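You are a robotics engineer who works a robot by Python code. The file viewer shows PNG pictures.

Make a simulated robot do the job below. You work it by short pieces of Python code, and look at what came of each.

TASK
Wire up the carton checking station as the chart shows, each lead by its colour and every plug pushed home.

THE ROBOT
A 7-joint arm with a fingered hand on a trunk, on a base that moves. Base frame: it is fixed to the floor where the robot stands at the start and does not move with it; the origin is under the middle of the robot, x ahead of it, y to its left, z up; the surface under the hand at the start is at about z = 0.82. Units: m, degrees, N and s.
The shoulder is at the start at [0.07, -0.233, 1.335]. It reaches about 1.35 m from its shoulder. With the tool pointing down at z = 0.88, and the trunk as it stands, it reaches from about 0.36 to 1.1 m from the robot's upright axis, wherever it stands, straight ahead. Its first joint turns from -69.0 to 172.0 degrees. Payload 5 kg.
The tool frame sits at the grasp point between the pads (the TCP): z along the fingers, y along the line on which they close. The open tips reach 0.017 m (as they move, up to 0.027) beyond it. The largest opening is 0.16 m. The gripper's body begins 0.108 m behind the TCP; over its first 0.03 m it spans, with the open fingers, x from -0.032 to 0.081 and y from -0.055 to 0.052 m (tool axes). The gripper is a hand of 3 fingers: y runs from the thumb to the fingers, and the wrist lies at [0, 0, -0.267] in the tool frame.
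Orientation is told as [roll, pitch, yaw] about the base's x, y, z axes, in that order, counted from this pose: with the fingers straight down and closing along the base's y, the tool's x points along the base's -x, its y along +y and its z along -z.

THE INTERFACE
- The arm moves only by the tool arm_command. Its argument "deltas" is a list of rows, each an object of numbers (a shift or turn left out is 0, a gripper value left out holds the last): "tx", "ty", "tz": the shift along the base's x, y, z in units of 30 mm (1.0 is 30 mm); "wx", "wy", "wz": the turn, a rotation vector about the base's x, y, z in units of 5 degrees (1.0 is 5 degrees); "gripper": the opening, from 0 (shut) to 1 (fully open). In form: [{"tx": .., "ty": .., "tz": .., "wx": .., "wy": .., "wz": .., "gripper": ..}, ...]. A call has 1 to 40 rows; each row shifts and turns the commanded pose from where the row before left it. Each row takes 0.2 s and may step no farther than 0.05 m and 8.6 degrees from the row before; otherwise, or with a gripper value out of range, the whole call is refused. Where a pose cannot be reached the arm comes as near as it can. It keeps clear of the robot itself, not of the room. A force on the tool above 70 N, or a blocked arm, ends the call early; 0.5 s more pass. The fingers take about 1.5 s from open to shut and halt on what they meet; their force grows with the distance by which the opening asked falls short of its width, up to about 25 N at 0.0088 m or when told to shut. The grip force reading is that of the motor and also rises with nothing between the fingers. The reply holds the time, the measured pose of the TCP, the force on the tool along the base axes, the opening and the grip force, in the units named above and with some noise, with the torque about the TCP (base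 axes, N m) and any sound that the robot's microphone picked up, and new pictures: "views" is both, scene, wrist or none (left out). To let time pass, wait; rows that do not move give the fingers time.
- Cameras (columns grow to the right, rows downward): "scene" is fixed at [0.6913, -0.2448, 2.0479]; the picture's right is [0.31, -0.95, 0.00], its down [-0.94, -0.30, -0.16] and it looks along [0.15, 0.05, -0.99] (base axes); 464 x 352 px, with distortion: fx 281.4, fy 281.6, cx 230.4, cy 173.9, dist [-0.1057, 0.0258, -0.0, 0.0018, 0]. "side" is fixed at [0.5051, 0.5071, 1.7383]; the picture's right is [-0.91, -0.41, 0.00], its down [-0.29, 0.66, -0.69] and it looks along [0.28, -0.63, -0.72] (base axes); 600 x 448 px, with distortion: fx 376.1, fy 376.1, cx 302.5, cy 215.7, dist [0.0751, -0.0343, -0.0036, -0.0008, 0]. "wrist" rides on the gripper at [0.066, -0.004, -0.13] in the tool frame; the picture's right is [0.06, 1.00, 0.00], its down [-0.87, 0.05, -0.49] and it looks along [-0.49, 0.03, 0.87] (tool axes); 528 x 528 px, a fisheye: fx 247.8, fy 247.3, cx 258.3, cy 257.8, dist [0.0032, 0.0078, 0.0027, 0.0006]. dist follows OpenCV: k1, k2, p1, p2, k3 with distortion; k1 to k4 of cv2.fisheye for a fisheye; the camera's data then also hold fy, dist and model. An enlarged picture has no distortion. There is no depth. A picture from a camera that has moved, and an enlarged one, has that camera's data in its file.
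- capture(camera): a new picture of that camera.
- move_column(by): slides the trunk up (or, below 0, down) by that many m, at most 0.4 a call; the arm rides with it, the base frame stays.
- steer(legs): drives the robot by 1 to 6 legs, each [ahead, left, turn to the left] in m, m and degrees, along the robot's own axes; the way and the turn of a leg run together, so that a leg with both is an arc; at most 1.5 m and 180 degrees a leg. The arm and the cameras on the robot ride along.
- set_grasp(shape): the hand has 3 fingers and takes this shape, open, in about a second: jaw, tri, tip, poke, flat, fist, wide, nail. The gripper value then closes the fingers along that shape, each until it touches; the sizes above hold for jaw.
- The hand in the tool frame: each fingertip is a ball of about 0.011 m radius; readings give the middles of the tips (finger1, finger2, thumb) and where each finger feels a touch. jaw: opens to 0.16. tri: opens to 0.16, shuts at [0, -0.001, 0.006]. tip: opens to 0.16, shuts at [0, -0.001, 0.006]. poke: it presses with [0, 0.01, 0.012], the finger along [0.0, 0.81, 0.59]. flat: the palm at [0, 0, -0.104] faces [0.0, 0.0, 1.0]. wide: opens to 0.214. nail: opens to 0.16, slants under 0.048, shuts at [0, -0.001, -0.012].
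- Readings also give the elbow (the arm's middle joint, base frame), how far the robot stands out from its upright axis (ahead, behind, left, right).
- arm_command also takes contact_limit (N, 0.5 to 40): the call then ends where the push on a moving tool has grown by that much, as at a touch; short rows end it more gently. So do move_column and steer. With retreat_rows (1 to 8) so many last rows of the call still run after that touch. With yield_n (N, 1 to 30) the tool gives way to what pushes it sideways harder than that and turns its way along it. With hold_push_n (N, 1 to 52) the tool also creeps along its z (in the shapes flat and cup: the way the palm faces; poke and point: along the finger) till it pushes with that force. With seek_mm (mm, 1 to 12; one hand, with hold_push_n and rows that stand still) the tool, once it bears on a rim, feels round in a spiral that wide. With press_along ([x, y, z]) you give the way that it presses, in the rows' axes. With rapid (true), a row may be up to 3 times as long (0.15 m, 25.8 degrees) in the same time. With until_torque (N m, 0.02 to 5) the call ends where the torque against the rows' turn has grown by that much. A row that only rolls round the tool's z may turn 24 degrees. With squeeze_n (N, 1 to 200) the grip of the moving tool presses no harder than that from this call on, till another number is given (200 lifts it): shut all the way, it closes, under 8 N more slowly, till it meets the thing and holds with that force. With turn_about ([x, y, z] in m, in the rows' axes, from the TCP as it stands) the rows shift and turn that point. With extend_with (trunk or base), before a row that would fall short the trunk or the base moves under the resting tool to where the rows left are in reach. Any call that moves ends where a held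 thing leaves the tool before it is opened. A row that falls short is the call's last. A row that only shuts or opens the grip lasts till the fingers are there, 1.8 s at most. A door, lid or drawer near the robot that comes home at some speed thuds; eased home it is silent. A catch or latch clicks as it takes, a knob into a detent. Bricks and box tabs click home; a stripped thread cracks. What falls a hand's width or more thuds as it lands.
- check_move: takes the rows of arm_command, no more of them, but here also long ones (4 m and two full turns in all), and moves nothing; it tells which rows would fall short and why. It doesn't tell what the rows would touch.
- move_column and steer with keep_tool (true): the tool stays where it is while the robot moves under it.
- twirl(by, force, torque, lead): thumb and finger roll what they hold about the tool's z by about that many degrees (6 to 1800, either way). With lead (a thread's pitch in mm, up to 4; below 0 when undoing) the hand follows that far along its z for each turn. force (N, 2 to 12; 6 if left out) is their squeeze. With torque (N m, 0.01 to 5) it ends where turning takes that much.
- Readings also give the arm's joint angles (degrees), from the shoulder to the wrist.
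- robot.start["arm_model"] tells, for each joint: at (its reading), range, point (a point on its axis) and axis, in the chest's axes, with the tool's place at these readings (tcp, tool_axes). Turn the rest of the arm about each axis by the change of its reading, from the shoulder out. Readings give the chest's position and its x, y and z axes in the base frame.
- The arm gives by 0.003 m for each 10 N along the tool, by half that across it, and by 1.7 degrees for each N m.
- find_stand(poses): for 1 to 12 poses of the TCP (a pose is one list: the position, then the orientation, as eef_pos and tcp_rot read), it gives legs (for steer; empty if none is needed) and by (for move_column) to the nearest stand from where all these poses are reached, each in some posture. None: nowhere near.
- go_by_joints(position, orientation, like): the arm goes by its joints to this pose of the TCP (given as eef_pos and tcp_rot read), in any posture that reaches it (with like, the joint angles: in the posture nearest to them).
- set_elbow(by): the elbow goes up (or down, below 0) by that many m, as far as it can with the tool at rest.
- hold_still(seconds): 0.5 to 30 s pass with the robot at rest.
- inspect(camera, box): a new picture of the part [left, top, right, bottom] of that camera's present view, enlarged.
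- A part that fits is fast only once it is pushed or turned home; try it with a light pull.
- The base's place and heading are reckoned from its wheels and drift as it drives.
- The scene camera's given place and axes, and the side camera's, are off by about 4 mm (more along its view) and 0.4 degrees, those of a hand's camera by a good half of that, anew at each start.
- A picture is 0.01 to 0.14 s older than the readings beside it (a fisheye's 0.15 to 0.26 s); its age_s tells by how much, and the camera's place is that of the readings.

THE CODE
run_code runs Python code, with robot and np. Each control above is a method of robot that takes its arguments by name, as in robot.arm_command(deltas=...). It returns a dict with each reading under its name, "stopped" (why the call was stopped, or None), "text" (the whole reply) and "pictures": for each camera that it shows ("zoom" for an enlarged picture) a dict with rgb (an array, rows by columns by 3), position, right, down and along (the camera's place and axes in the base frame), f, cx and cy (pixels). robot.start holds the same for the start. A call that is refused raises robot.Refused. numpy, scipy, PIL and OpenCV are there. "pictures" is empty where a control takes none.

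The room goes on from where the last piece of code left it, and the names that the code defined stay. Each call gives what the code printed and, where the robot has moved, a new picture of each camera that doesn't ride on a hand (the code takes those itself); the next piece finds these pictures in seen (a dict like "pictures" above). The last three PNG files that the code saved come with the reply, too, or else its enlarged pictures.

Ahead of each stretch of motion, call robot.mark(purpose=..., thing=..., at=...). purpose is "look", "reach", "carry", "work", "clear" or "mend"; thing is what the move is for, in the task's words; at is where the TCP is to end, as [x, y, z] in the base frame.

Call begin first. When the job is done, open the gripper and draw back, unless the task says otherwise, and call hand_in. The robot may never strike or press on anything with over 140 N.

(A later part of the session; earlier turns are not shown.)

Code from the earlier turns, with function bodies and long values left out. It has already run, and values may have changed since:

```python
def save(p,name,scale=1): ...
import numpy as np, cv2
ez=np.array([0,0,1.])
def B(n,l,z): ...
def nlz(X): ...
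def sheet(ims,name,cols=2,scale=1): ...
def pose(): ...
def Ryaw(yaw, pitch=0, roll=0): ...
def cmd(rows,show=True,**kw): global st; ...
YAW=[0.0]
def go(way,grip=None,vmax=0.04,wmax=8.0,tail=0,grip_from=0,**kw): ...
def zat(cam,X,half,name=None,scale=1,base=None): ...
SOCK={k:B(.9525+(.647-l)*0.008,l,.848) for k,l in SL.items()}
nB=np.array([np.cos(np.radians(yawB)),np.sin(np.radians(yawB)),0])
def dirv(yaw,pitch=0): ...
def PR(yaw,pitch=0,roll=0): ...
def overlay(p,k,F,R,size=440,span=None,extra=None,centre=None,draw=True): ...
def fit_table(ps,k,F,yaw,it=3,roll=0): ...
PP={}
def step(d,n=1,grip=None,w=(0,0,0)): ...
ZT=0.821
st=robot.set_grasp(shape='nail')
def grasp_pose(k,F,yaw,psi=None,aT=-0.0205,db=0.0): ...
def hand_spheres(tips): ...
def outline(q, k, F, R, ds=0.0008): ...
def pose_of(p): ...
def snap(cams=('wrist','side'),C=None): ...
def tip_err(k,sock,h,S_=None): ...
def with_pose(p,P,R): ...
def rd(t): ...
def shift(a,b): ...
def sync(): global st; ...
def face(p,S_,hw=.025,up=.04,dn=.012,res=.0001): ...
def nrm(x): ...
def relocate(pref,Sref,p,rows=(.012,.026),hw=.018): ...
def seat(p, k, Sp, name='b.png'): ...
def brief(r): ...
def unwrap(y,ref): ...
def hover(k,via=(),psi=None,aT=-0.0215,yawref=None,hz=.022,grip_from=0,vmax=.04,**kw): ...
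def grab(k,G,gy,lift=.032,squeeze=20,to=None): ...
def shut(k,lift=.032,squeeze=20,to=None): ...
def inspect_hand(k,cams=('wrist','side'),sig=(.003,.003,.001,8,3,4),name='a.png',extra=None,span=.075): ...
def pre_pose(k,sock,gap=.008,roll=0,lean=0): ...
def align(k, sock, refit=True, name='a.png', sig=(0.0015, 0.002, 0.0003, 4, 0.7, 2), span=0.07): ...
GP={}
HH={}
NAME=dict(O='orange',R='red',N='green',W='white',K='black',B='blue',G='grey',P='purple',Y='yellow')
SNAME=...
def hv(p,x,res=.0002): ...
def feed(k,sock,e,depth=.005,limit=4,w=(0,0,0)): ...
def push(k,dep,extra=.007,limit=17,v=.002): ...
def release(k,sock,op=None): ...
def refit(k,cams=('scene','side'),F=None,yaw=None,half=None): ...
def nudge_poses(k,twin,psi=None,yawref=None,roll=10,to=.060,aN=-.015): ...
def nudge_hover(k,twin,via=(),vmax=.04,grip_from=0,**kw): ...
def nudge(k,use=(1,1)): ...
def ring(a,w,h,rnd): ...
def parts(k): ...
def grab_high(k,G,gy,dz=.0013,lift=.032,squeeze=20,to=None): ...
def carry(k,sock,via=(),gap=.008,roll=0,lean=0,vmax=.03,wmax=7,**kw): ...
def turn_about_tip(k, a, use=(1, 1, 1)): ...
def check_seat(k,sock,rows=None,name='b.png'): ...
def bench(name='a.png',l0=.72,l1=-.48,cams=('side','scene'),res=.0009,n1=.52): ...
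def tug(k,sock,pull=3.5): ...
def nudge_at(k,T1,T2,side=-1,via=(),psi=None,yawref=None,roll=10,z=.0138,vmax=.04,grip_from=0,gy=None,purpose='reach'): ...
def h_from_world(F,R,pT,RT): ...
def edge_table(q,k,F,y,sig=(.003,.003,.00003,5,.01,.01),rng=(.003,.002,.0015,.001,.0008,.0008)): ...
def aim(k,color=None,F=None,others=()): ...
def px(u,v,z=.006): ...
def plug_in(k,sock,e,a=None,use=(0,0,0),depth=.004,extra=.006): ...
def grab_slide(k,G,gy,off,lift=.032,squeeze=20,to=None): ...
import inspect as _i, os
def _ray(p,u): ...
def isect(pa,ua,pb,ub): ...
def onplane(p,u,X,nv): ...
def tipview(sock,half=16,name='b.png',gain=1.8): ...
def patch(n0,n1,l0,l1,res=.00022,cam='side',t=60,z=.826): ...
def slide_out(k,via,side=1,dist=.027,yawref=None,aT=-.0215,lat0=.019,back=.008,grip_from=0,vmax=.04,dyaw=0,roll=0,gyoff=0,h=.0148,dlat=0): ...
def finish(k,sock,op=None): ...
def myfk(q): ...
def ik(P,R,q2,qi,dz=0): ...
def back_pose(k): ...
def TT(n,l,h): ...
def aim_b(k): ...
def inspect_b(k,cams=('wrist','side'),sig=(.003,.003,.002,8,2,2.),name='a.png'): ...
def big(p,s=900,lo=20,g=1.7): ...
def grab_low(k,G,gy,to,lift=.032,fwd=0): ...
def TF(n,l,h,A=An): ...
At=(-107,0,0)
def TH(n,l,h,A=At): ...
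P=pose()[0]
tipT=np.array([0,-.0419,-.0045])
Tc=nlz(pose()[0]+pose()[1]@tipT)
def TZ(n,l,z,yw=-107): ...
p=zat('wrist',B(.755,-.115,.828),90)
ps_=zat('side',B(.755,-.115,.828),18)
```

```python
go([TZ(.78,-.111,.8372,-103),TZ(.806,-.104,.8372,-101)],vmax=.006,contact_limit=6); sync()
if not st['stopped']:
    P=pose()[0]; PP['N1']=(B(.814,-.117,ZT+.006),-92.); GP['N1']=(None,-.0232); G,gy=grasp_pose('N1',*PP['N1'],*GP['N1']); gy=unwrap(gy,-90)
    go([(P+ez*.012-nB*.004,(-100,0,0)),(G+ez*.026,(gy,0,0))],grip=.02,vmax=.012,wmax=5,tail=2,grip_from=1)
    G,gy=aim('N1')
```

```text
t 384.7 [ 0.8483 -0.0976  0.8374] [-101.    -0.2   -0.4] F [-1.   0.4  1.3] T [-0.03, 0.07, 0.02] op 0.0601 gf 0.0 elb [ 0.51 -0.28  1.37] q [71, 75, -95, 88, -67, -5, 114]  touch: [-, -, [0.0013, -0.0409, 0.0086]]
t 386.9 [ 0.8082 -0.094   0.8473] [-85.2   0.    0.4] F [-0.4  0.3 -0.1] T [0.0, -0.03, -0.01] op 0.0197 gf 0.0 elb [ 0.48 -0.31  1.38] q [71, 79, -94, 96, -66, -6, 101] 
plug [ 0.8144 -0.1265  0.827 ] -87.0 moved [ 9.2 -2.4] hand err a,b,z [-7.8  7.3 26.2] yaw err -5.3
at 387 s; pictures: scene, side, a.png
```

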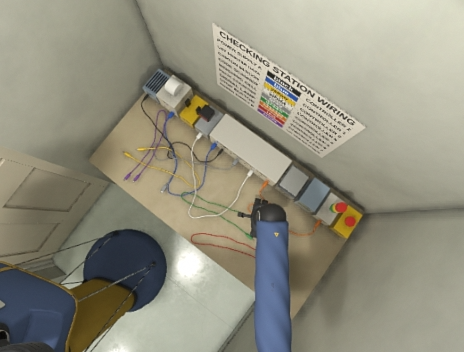

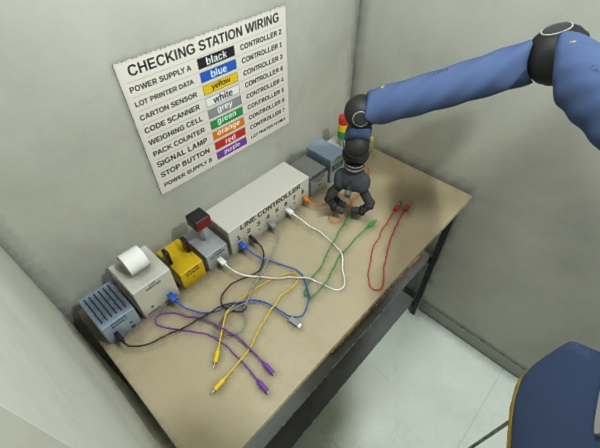

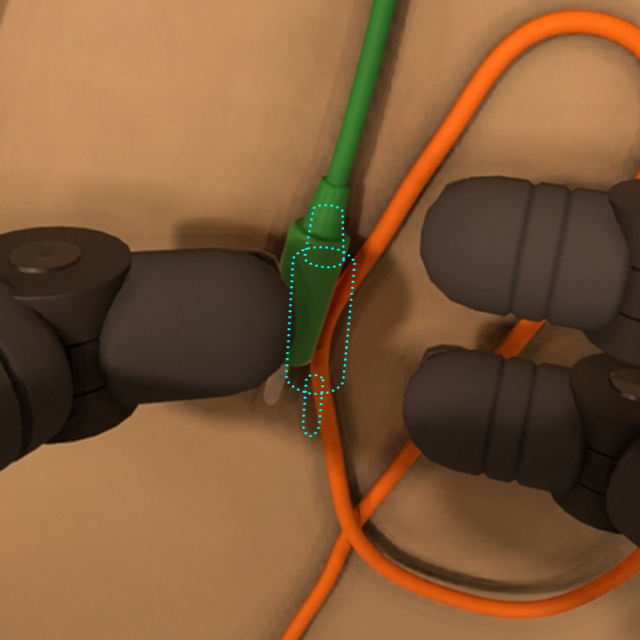

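```python
a1,a2=px(310,240),px(288,358); d_=a2-a1; y_=np.degrees(np.arctan2(d_[1],d_[0])); print(nlz(a1),nlz(a2),y_)
f_,y_=fit_table([aim.q],'N1',np.array([a2[0],a2[1],ZT+.006]),y_); print(nlz(f_),y_); PP['N1']=(f_,y_)
p2=zat('side',f_,22)
sheet([overlay(aim.q,'N1',f_,PR(y_),size=640,span=.1),overlay(p2,'N1',f_,PR(y_),size=640,span=.13)],'a.png')
```

```text
[ 0.7998 -0.0984  0.827 ] [ 0.8073 -0.1243  0.827 ] -93.07862442589015
[ 0.8052 -0.1231  0.827 ] -100.05750396838957
at 387 s; pictures: a.png
```

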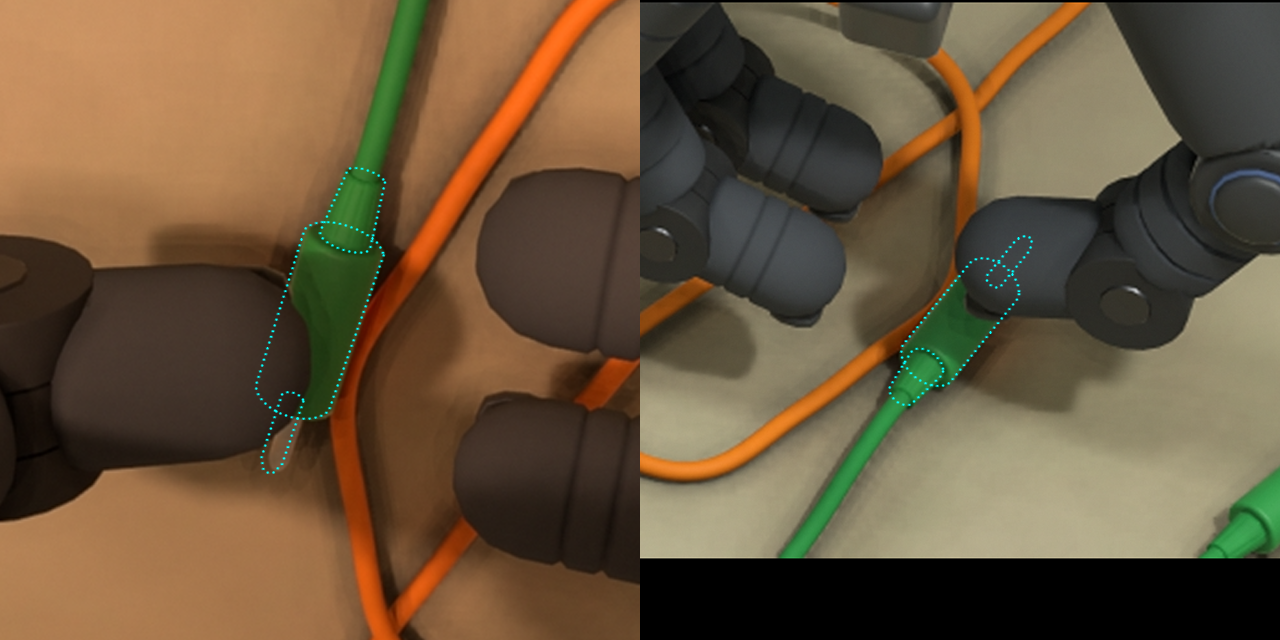

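```python
PP['N1']=(B(.8055,-.1235,ZT+.006),-97.); G,gy=grasp_pose('N1',*PP['N1'],*GP['N1']); gy=unwrap(gy,-90); print(nlz(G),gy)
s=np.cross(ez,dirv(-97)); A=(gy,0,0)
def atz(X,z): return np.array([X[0],X[1],z])
go([(atz(G+s*.001,.836),A),(atz(G+s*.001,.8255),A),(atz(G-s*.0185,.8252),A)],vmax=.006,contact_limit=4); sync()
PP['N1']=(PP['N1'][0]-s*.015,-100.)
p=zat('wrist',PP['N1'][0]-dirv(-100)*.01,95); q=with_pose(p,pose()[0],pose_of(p)[1]); f_,y_=fit_table([q],'N1',*PP['N1']); print(nlz(f_),y_)
save(overlay(q,'N1',f_,PR(y_),size=640,span=.135),'a.png')
```

```text
[ 0.7993 -0.0993  0.8215] -90.0
t 389.3 [ 0.7809 -0.1025  0.8241] [-89.7   0.4   0.1] F [-0.6  1.  -0.2] T [0.02, -0.02, -0.02] op 0.0201 gf 0.1 elb [ 0.46 -0.31  1.38] q [68, 80, -96, 97, -63, -7, 105] 
[ 0.7932 -0.1249  0.827 ] -99.33723453745735
at 389 s; pictures: scene, side, a.png
```

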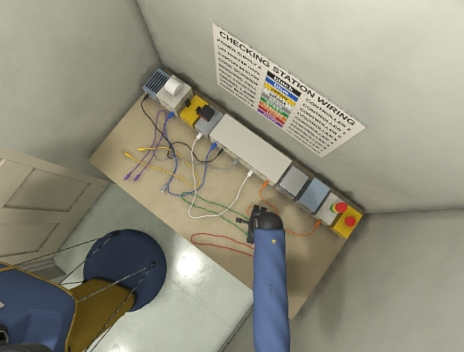

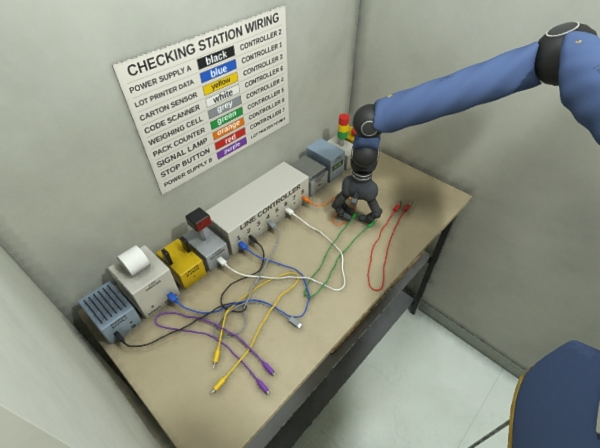

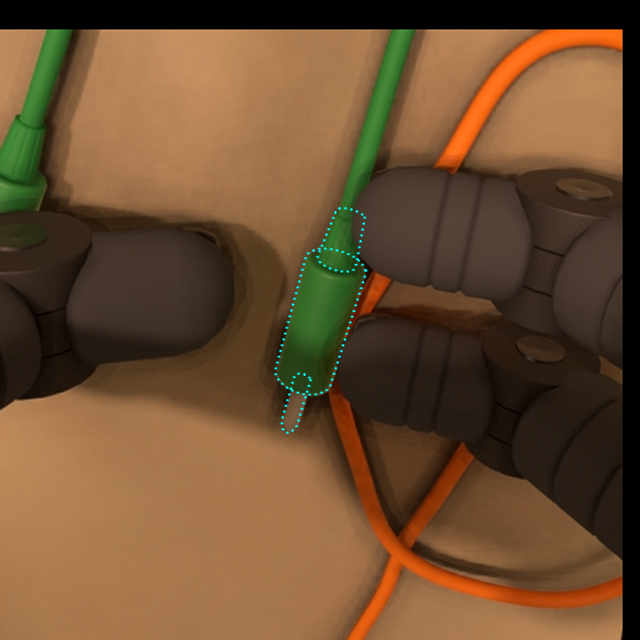

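```python
PP['N1']=(f_,y_); sync()
cmd(step(-ez*.0022+dirv(-90)*.001,2),contact_limit=2.5); sync(); print('z',pose()[0][2])
cmd([dict(gripper=0.0),{}],squeeze_n=5)
robot.mark(purpose='carry',thing='green plug to '+SNAME['5'],at=(SOCK['5']-nB*.04).tolist())
cmd(step(ez*.014,2)); cmd(step(ez*.016,2)+[{}],squeeze_n=20); print(st['fingertips'])
HH['N1']=np.array([-.0245,-.0015,-.004,4,1,0])
inspect_hand('N1',cams=('wrist','side'),sig=(.003,.003,.0015,8,3,.5))
```

```text
t 389.9 [ 0.7808 -0.1025  0.8215] [-89.7   0.4  -0. ] F [0.3 0.3 0.6] T [0.02, -0.01, -0.01] op 0.0201 gf 0.0 elb [ 0.46 -0.31  1.38] q [68, 80, -96, 97, -63, -7, 105] 
z 0.8221415952692115
t 391.2 [ 0.7808 -0.1025  0.822 ] [-89.7   0.4   0.1] F [0.2 0.2 0.5] T [-0.01, 0.02, -0.03] op 0.0025 gf 4.4 elb [ 0.46 -0.31  1.38] q [68, 80, -96, 97, -63, -7, 105]  touch: [[0.0091, 0.0038, -0.0015], [-0.0134, 0.0049, -0.0051], [-0.0041, -0.0048, -0.0038]]
t 392.0 [ 0.7804 -0.102   0.8361] [-89.7   0.4   0.1] F [ 0.3  0.7 -0.1] T [-0.01, -0.02, -0.01] op 0.0024 gf 5.2 elb [ 0.46 -0.31  1.39] q [68, 80, -95, 98, -64, -7, 106]  touch: [[0.0082, 0.0038, -0.0026], [-0.0129, 0.0051, -0.0057], [-0.0045, -0.0058, -0.0038]]
t 392.8 [ 0.7801 -0.1046  0.8518] [-89.7   0.4   0.1] F [ 0.  -0.7 -0.8] T [0.0, 0.0, 0.0] op 0.0013 gf 19.6 elb [ 0.46 -0.32  1.39] q [69, 81, -94, 99, -66, -7, 106]  touch: [[0.009, 0.0033, -0.0024], [-0.0107, 0.0052, -0.0036], [-0.0039, -0.0058, -0.0033]]
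[[0.0145, 0.0105, -0.0111], [-0.0148, 0.0135, -0.0105], [-0.0002, -0.0145, -0.0127]]
hand fit F [-25.5  -1.1  -2.8] psi,pitch,roll [ 1.3 -1.   0. ] tip [-39.5  -1.4  -2.5] +- [0.5 0.1 0.6] [0.3 1.  0. ]
at 393 s; pictures: scene, side, a.png
```

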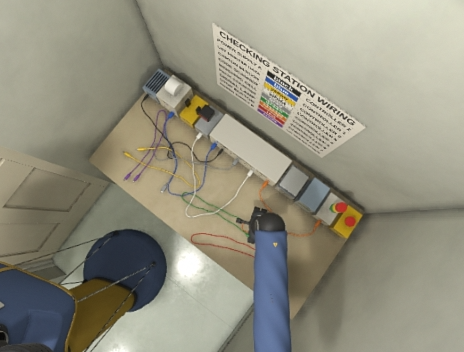

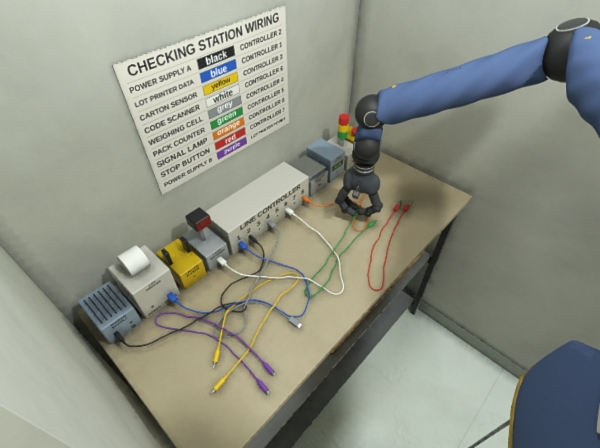

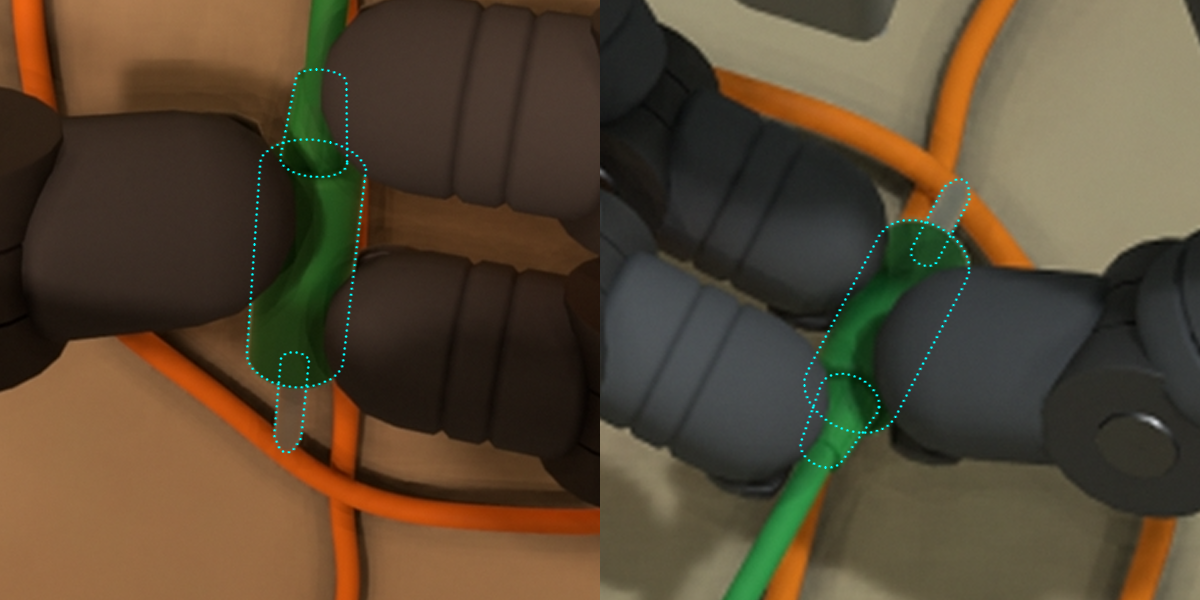

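```python
e,a=carry('N1','5',via=[(B(.79,-.06,.885),(-75,0,0)),(B(.825,.03,.885),(-40,0,0)),(B(.875,.078,.862),(-20,0,0))],gap=.006); print(e,a)
tipview('5',half=22,gain=1.6)
```

```text
to [0.9155 0.082  0.8494] [-17.9  -1.   -0. ]
t 395.8 [0.9164 0.0816 0.8501] [-18.1  -1.2  -0.4] F [0.2 0.3 0.3] T [0.0, -0.01, 0.02] op 0.0011 gf 20.1 elb [ 0.61 -0.18  1.36] q [78, 60, -99, 86, -70, -6, 44]  touch: [[0.0092, 0.0033, -0.0024], [-0.0117, 0.0073, -0.004], [-0.0039, -0.0052, -0.0024]]
hand fit F [-25.6  -0.8  -2.8] psi,pitch,roll [ 1.2 -0.8  0. ] tip [-39.6  -1.1  -2.6] +- [0.3 0.1 0.3] [0.3 0.7 0. ]
socket seen off by [-0.  -0.8 -0.1] size [4.4 4.2]
tip-socket n,l,z [-4.2  0.5  1. ] yaw,pitch,roll -0.2 0.5 -0.3
[-0.0042  0.0005  0.001 ] [-0.2309  0.5049 -0.2642]
n [-1.64 18.2 ] l [24.19  1.51] z [-0.56 16.71]
at 396 s; pictures: scene, side, a.png, b.png
```

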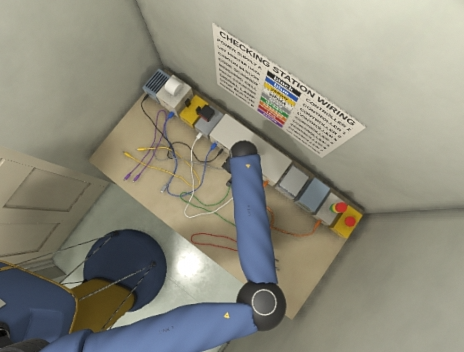

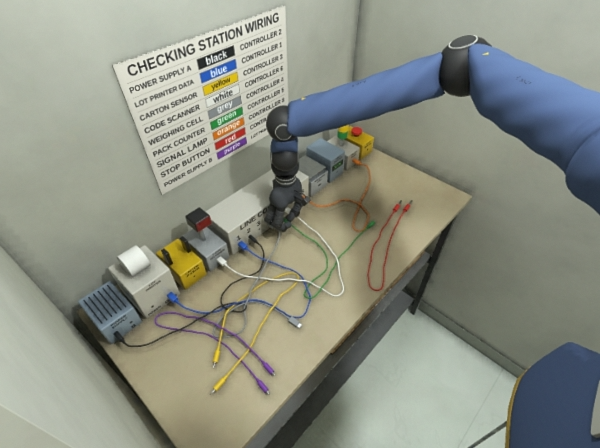

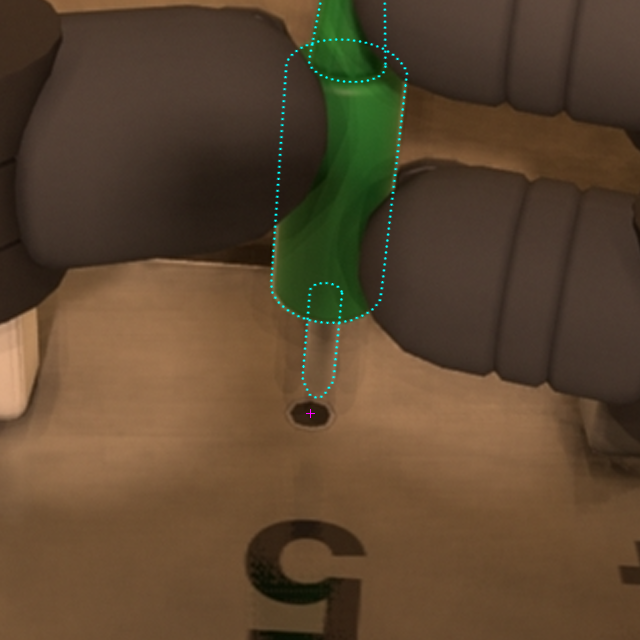

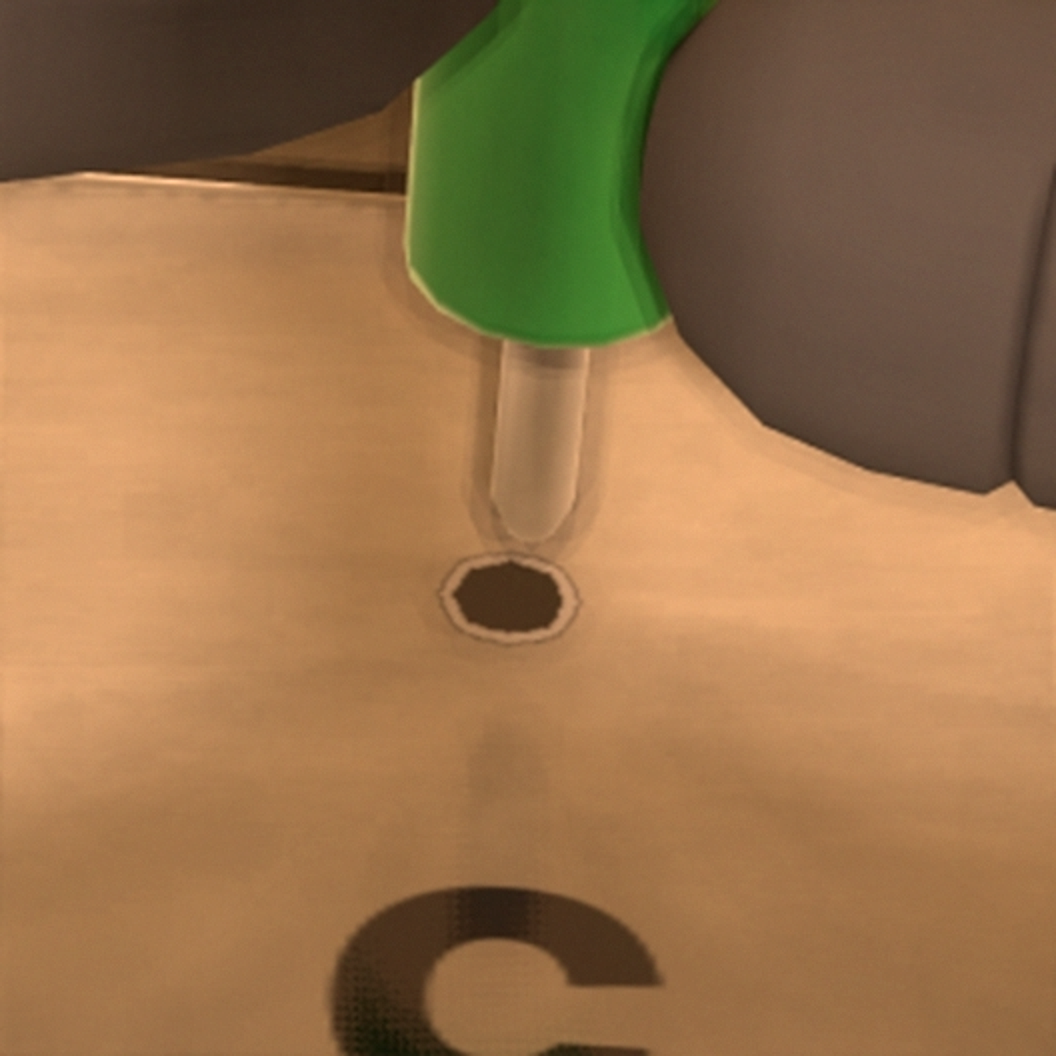

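```python
os.remove('a.png')
dep=feed('N1','5',np.array([e[0],.0004,.0003]),depth=.005,limit=4); tipview('5',half=16,gain=1.6)
```

```text
t 397.7 [0.9235 0.0819 0.8491] [-18.1  -1.2  -0.4] F [-2.2  0.1  1.8] T [0.08, -0.05, 0.05] op 0.0013 gf 19.7 elb [ 0.61 -0.18  1.36] q [78, 60, -99, 85, -69, -6, 43]  touch: [[0.009, 0.0025, -0.0019], [-0.013, 0.011, -0.0048], [-0.0039, -0.0052, -0.0028]]
depth mm 2.4
n [-1.68 19.01] l [24.87  1.62] z [-0.65 16.67]
at 398 s; pictures: scene, side, b.png
```

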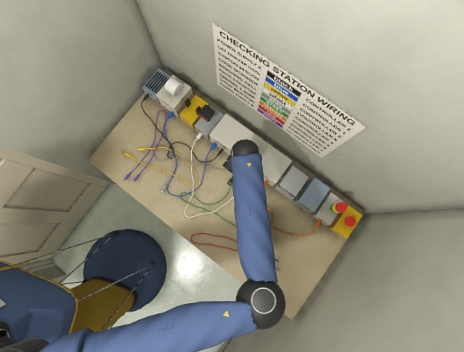

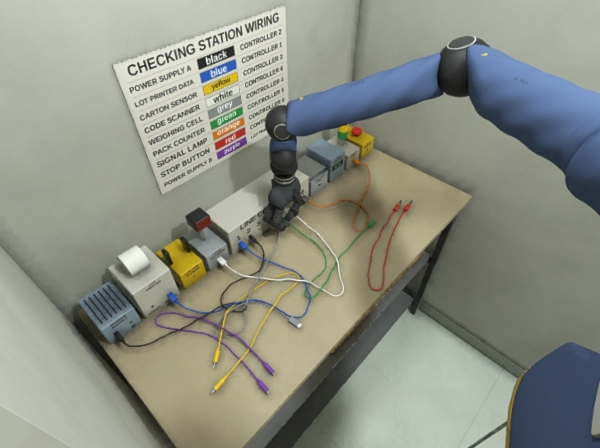

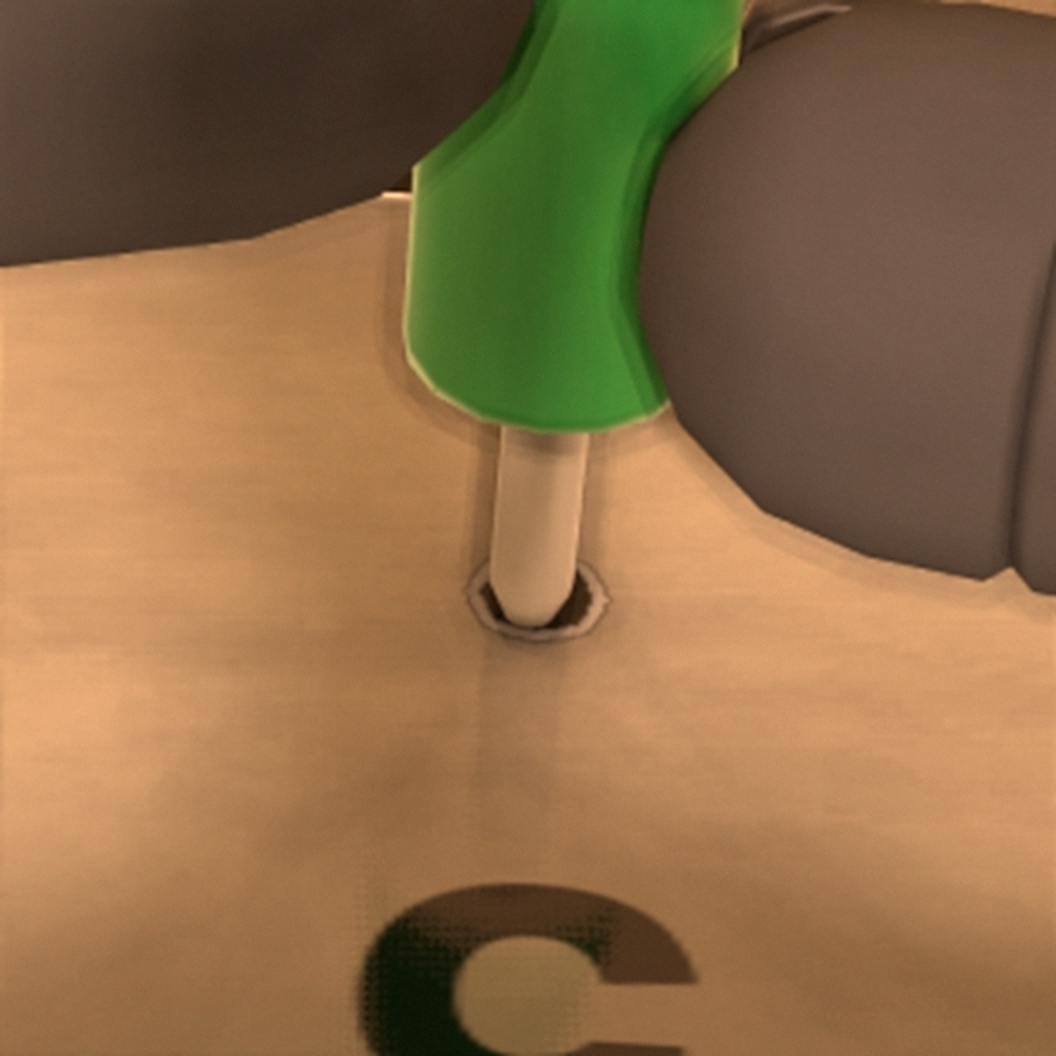

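```python
P0=pose()[0]
cmd(step(nB*.001+ez*.0001,2,w=nB*2.2)+step(nB*.004,3),contact_limit=5); sync(); print((nlz(pose()[0])-nlz(P0))*1000); tipview('5',half=16,gain=1.6)
```

```text
t 399.3 [0.9264 0.0825 0.8488] [-18.2  -1.3   1.8] F [-0.3 -0.6 -0.7] T [0.0, 0.07, -0.04] op 0.001 gf 20.2 elb [ 0.61 -0.19  1.36] q [77, 60, -98, 85, -68, -4, 42] stopped in row 5: the force on the tool changed by as much a touch: [[0.0102, 0.0035, -0.003], [-0.0126, 0.0057, -0.0025], [-0.0024, -0.0058, -0.0031]]
[ 2.984   0.1385 -0.4629]
n [-1.81 19.36] l [25.18  1.02] z [ 0.45 16.74]
at 399 s; pictures: scene, side, b.png
```

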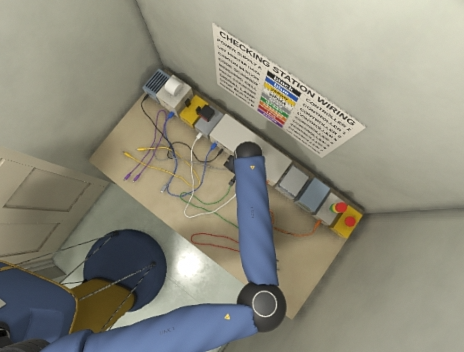

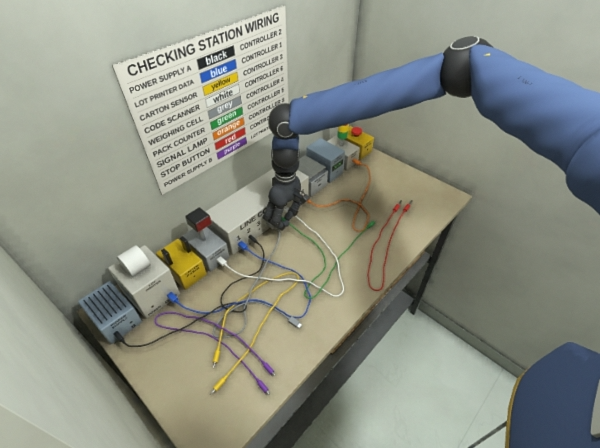

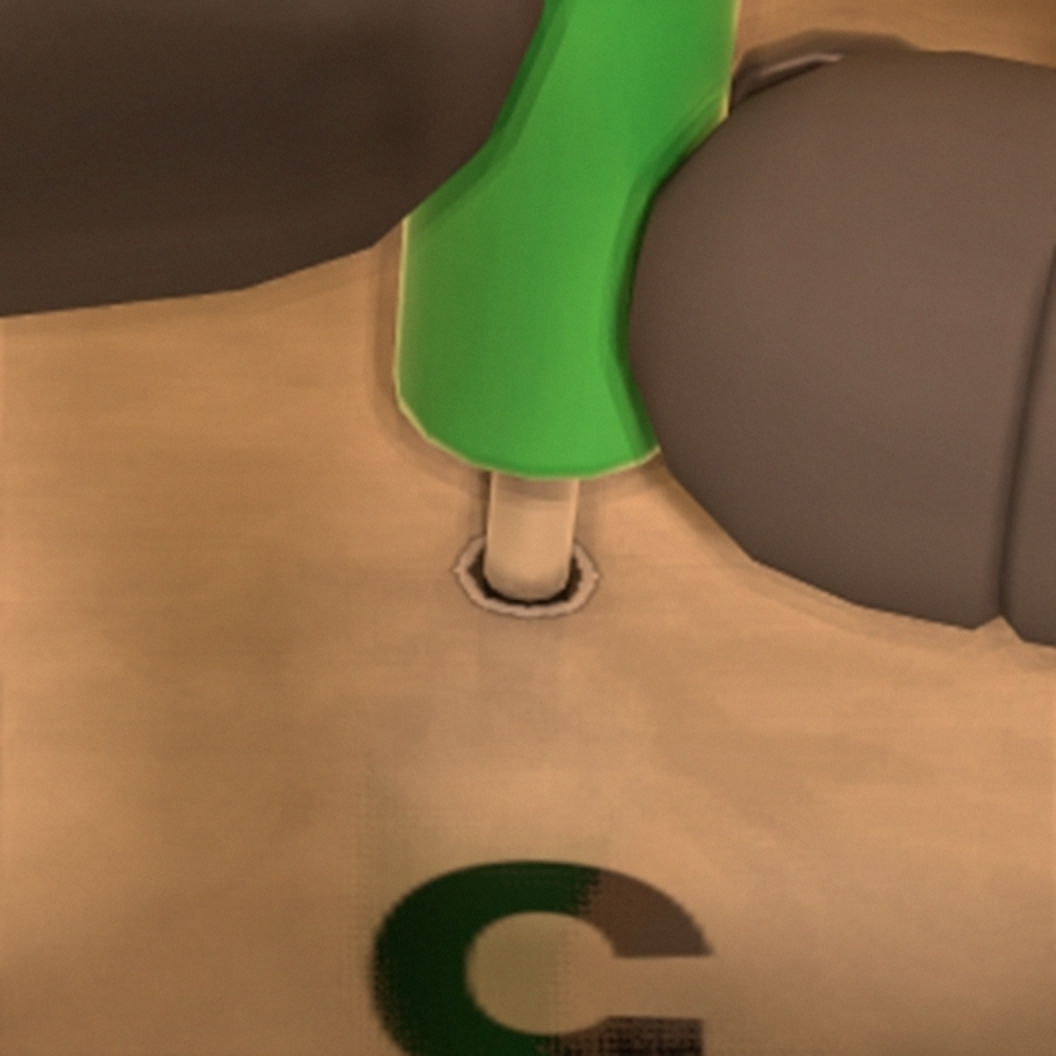

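```python
cmd([dict(gripper=0.0)],squeeze_n=25,show=False); push('N1',.005,extra=.005,v=.0015,limit=17); r='snap' in st['text']; print(r); g=check_seat('N1','5')
if r and finish('N1','5',op=.014): bench('a.png')
```

```text
t 402.6 [0.936  0.0822 0.8494] [-17.9  -1.5   1.8] F [-13.8   0.7   4.1] T [-0.03, -0.08, 0.08] op 0.0 gf 24.6 elb [ 0.61 -0.18  1.36] q [77, 60, -98, 83, -68, -4, 40]  touch: [[0.0104, 0.0032, -0.0029], [-0.0151, 0.0107, -0.0043], [-0.0025, -0.0076, -0.004]] heard: snap
hand depth mm 15.3
True
match 0.93 gap mm -0.6
t 403.5 [0.9359 0.0822 0.8496] [-17.9  -1.5   1.8] F [-4.   0.8  0.2] T [-0.01, 0.0, 0.1] op 0.0 gf 24.9 elb [ 0.61 -0.18  1.36] q [77, 60, -98, 83, -68, -4, 41]  touch: [[0.0093, 0.0024, -0.0026], [-0.0163, 0.0088, -0.0035], [-0.0026, -0.0079, -0.0036]]
t 404.4 [0.9359 0.0823 0.8496] [-18.   -1.6   1.8] F [4.1 0.5 1.2] T [-0.05, 0.03, 0.08] op 0.0 gf 25.3 elb [ 0.61 -0.18  1.36] q [77, 60, -98, 83, -68, -4, 41]  touch: [[0.0092, 0.0032, -0.0032], [-0.0161, 0.0085, -0.0034], [-0.0036, -0.0067, -0.0034]]
match 0.93 gap mm -0.6
t 406.4 [0.9356 0.0811 0.8512] [-18.1  -1.5   1.8] F [0.4 1.6 0.8] T [-0.09, 0.03, -0.01] op 0.0154 gf 0.0 elb [ 0.61 -0.18  1.36] q [77, 60, -98, 83, -68, -4, 41]  touch: [-, [-0.027, 0.0428, -0.0198], [-0.0007, -0.0322, -0.0055]]
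at 406 s; pictures: scene, side, c.png, a.png
```

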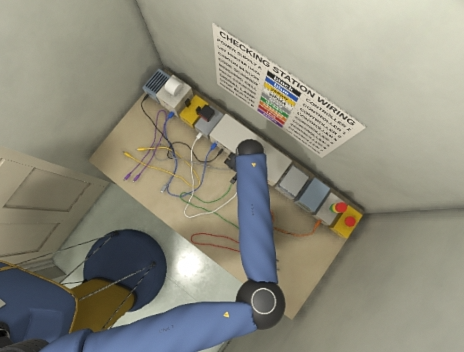

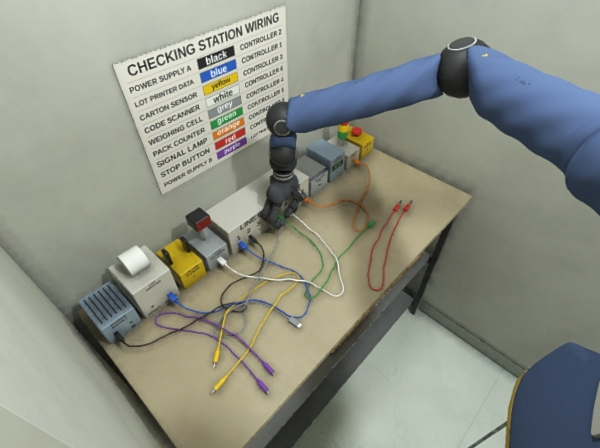

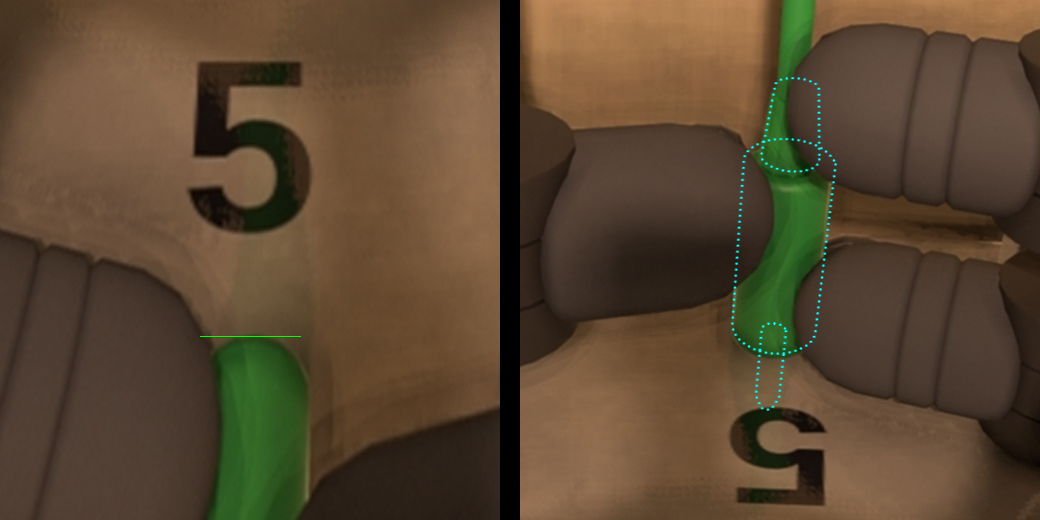

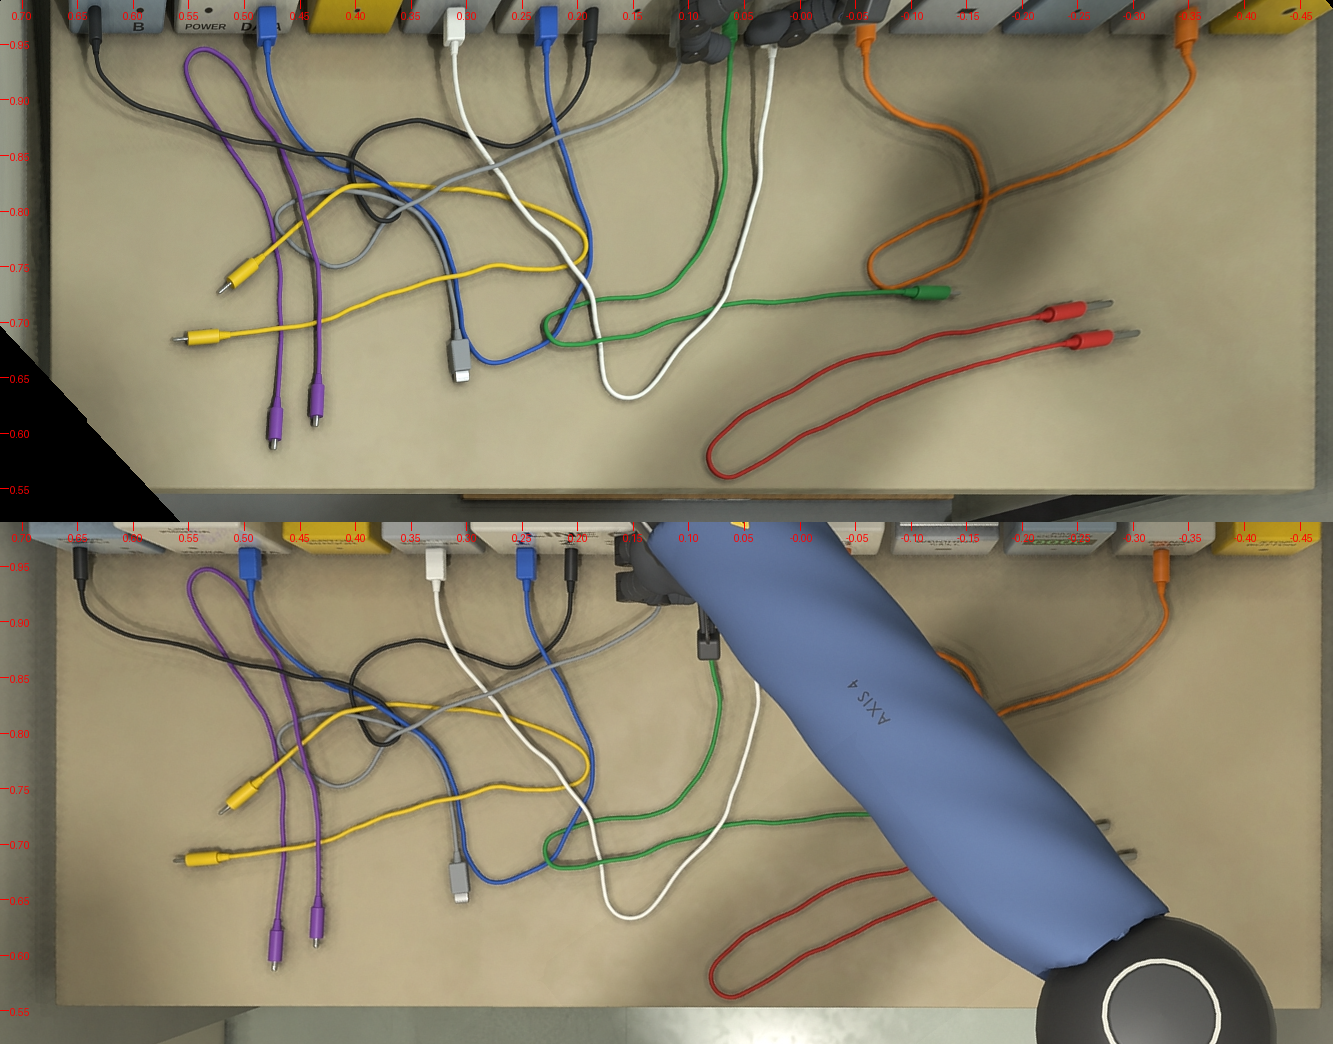

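```python
os.remove('c.png')
sh=refit('N2',('side',),F=(.726,-.132),yaw=-109)
P,R=pose(); y0=YAW[0]
hover('N2',via=[(P+ez*.014-nB*.004,(y0,-1.5,1.8)),(P+ez*.045-nB*.018,(y0-3,0,1)),(B(.80,-.03,.895),(-65,0,0))],aT=-.0232,yawref=-100,grip_from=2)
G,gy=aim('N2')
```

```text
N2 side [ 0.7264 -0.1298  0.827 ] -110.0
t 409.7 [ 0.7235 -0.1048  0.8404] [-103.     0.2    0. ] F [-0.3  0.3  0.5] T [0.03, 0.04, 0.01] op 0.0184 gf 0.0 elb [ 0.42 -0.34  1.4 ] q [66, 85, -94, 106, -64, -9, 121] 
plug [ 0.7262 -0.1291  0.827 ] -110.5 moved [-0.6 -0.1] hand err a,b,z [ 1.2 -2.  18.9] yaw err 0.5
at 410 s; pictures: scene, side, a.png
```

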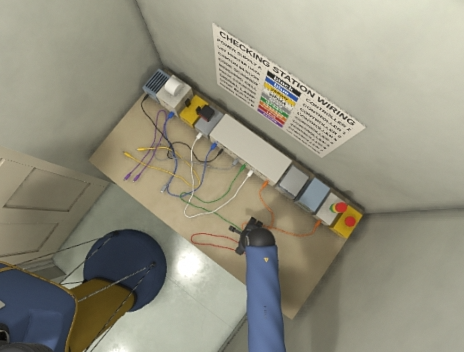

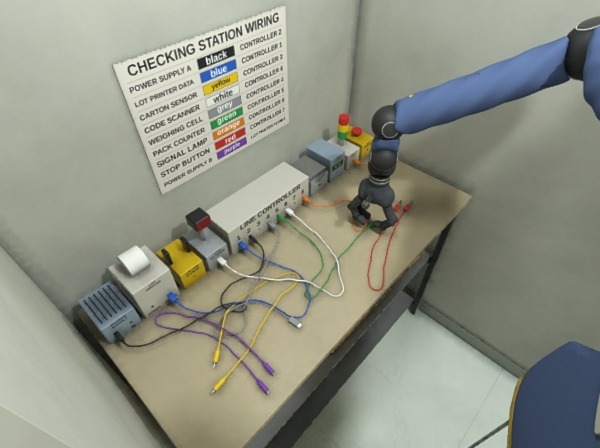

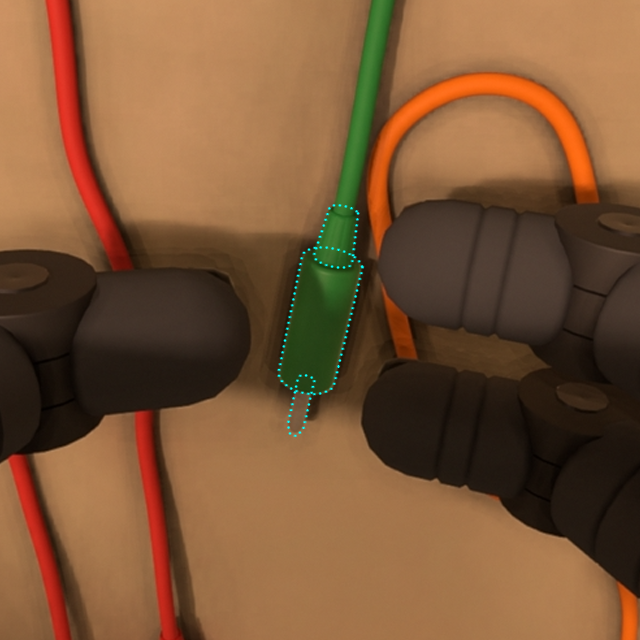

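```python
def grab_over(k,G,gy,to,slide=.012,zs=.8252,zg=.8222,side=1,lift=.03):
    s=np.cross(ez,dirv(PP[k][1]))*side; A=(gy,0,0); way=[(atz(G,.834),A)]
    way+= [(atz(G,zs),A),(atz(G-s*slide,zs),A)] if slide else []
    go(way+[(atz(G-s*slide,zg),A)],vmax=.006,contact_limit=3.5); sync(); z=pose()[0][2]; print('z',z)
    if z>zg+.0012:
        if st['stopped']: print('touched early'); return False
        cmd(step(-ez*(z-zg),1),contact_limit=2.5); sync(); print('z',pose()[0][2])
    cmd([dict(gripper=0.0),{}],squeeze_n=5)
    robot.mark(purpose='carry',thing=NAME[k[0]]+' plug to '+SNAME[to],at=(SOCK[to]-nB*.04).tolist())
    cmd(step(ez*lift*.45,2)); cmd(step(ez*lift*.55,2)+[{}],squeeze_n=20); print(st['fingertips'])
    HH[k]=np.array([-.0245,-.0012,-.0033,2.5,0,0]); return True
if grab_over('N2',G+dirv(gy)*.0005,gy,'PC',slide=.013):
    inspect_hand('N2',cams=('wrist','side'),sig=(.003,.003,.001,8,2,.5))
```

```text
t 411.3 [ 0.714  -0.1037  0.8233] [-103.2   -0.2    0.3] F [-0.1  0.4  0.1] T [-0.01, 0.0, 0.03] op 0.0184 gf 0.0 elb [ 0.42 -0.34  1.4 ] q [64, 85, -94, 106, -61, -11, 122] 
z 0.8233342240789807
t 412.5 [ 0.714  -0.1037  0.8235] [-103.5   -0.1    0.3] F [0.1 0.2 0.1] T [-0.03, 0.02, 0.0] op 0.0021 gf 5.1 elb [ 0.42 -0.34  1.4 ] q [64, 85, -94, 106, -61, -11, 122]  touch: [[0.0089, 0.0025, -0.0021], [-0.0112, 0.0039, -0.0031], [-0.0045, -0.0077, -0.0032]]
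t 413.5 [ 0.7141 -0.1039  0.837 ] [-103.3   -0.2    0.3] F [ 0.8  0.3 -0.7] T [0.01, 0.0, 0.0] op 0.0008 gf 4.8 elb [ 0.42 -0.34  1.4 ] q [65, 86, -93, 107, -63, -10, 122]  touch: [[0.0097, 0.0019, -0.0022], [-0.0121, 0.0048, -0.0019], [-0.0049, -0.0068, -0.0029]]
t 414.6 [ 0.7127 -0.1043  0.8543] [-103.4   -0.4   -0.2] F [0.4 0.7 0. ] T [0.0, -0.01, -0.03] op 0.0 gf 19.7 elb [ 0.41 -0.34  1.41] q [65, 86, -92, 108, -65, -10, 123]  touch: [[0.0086, 0.0019, -0.0019], [-0.0133, 0.0058, -0.0025], [-0.0043, -0.0062, -0.0022]]
[[0.0151, 0.009, -0.0109], [-0.015, 0.0122, -0.0114], [-0.0001, -0.0143, -0.0119]]
hand fit F [-26.6  -1.4  -1.7] psi,pitch,roll [ 0.4 -3.3 -0. ] tip [-40.6  -1.5  -0.9] +- [0.4 0.1 0.4] [0.3 0.9 0. ]
at 415 s; pictures: scene, side, a.png
```

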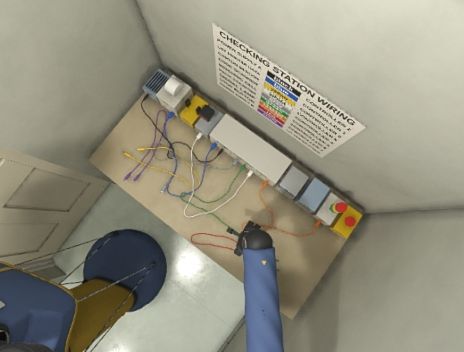

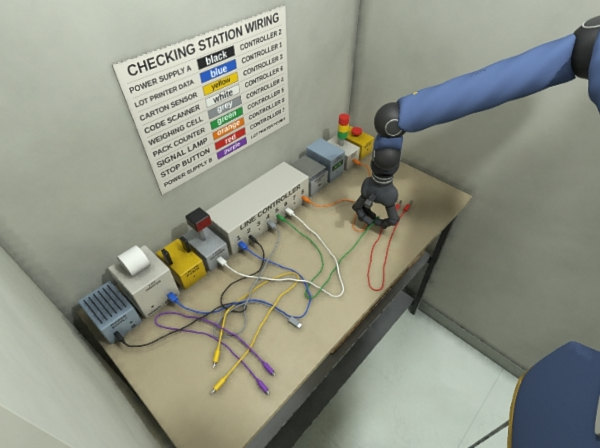

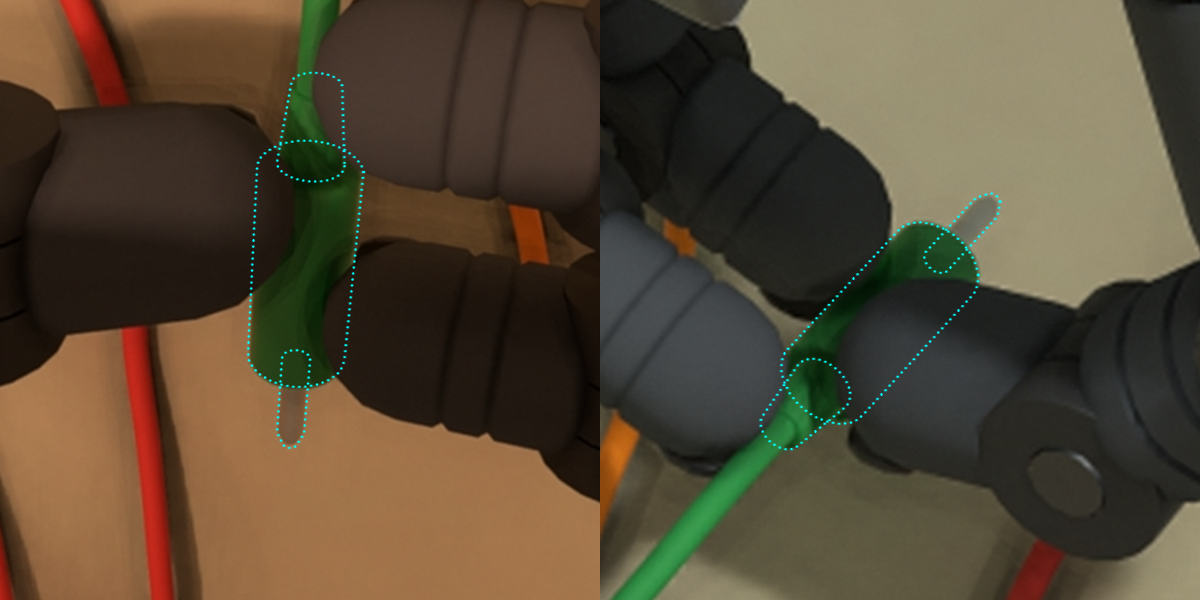

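```python
go([(B(.745,-.15,.868),(-92,0,0)),(B(.81,-.195,.872),(-62,0,0))],vmax=.022,wmax=6,tail=2)
F=np.linalg.norm(st.get('mean force',st['wrist_force'])); print(F)
if F<2.5 and not st['stopped']:
    go([(B(.865,-.222,.866),(-28,-1,0))],vmax=.016,wmax=6,tail=2)
bench('a.png',cams=('side',))
```

```text
t 417.2 [ 0.8113 -0.193   0.8715] [-62.    0.1   0. ] F [ 0.   0.1 -0.4] T [-0.04, 0.01, 0.0] op 0.0 gf 20.2 elb [ 0.44 -0.33  1.4 ] q [72, 83, -94, 90, -68, -2, 68]  touch: [[0.0091, 0.0018, -0.0009], [-0.0129, 0.005, -0.0011], [-0.0052, -0.0058, -0.0013]]
0.440908153700972
t 419.3 [ 0.8633 -0.2222  0.8643] [-28.2  -1.1  -0.1] F [-0.   0.5 -0. ] T [-0.03, 0.02, -0.02] op 0.0 gf 19.5 elb [ 0.47 -0.31  1.39] q [72, 80, -94, 80, -67, -1, 29]  touch: [[0.0091, 0.0015, -0.0011], [-0.0128, 0.0053, -0.0008], [-0.0053, -0.0061, -0.0021]]
at 419 s; pictures: scene, side, a.png
```

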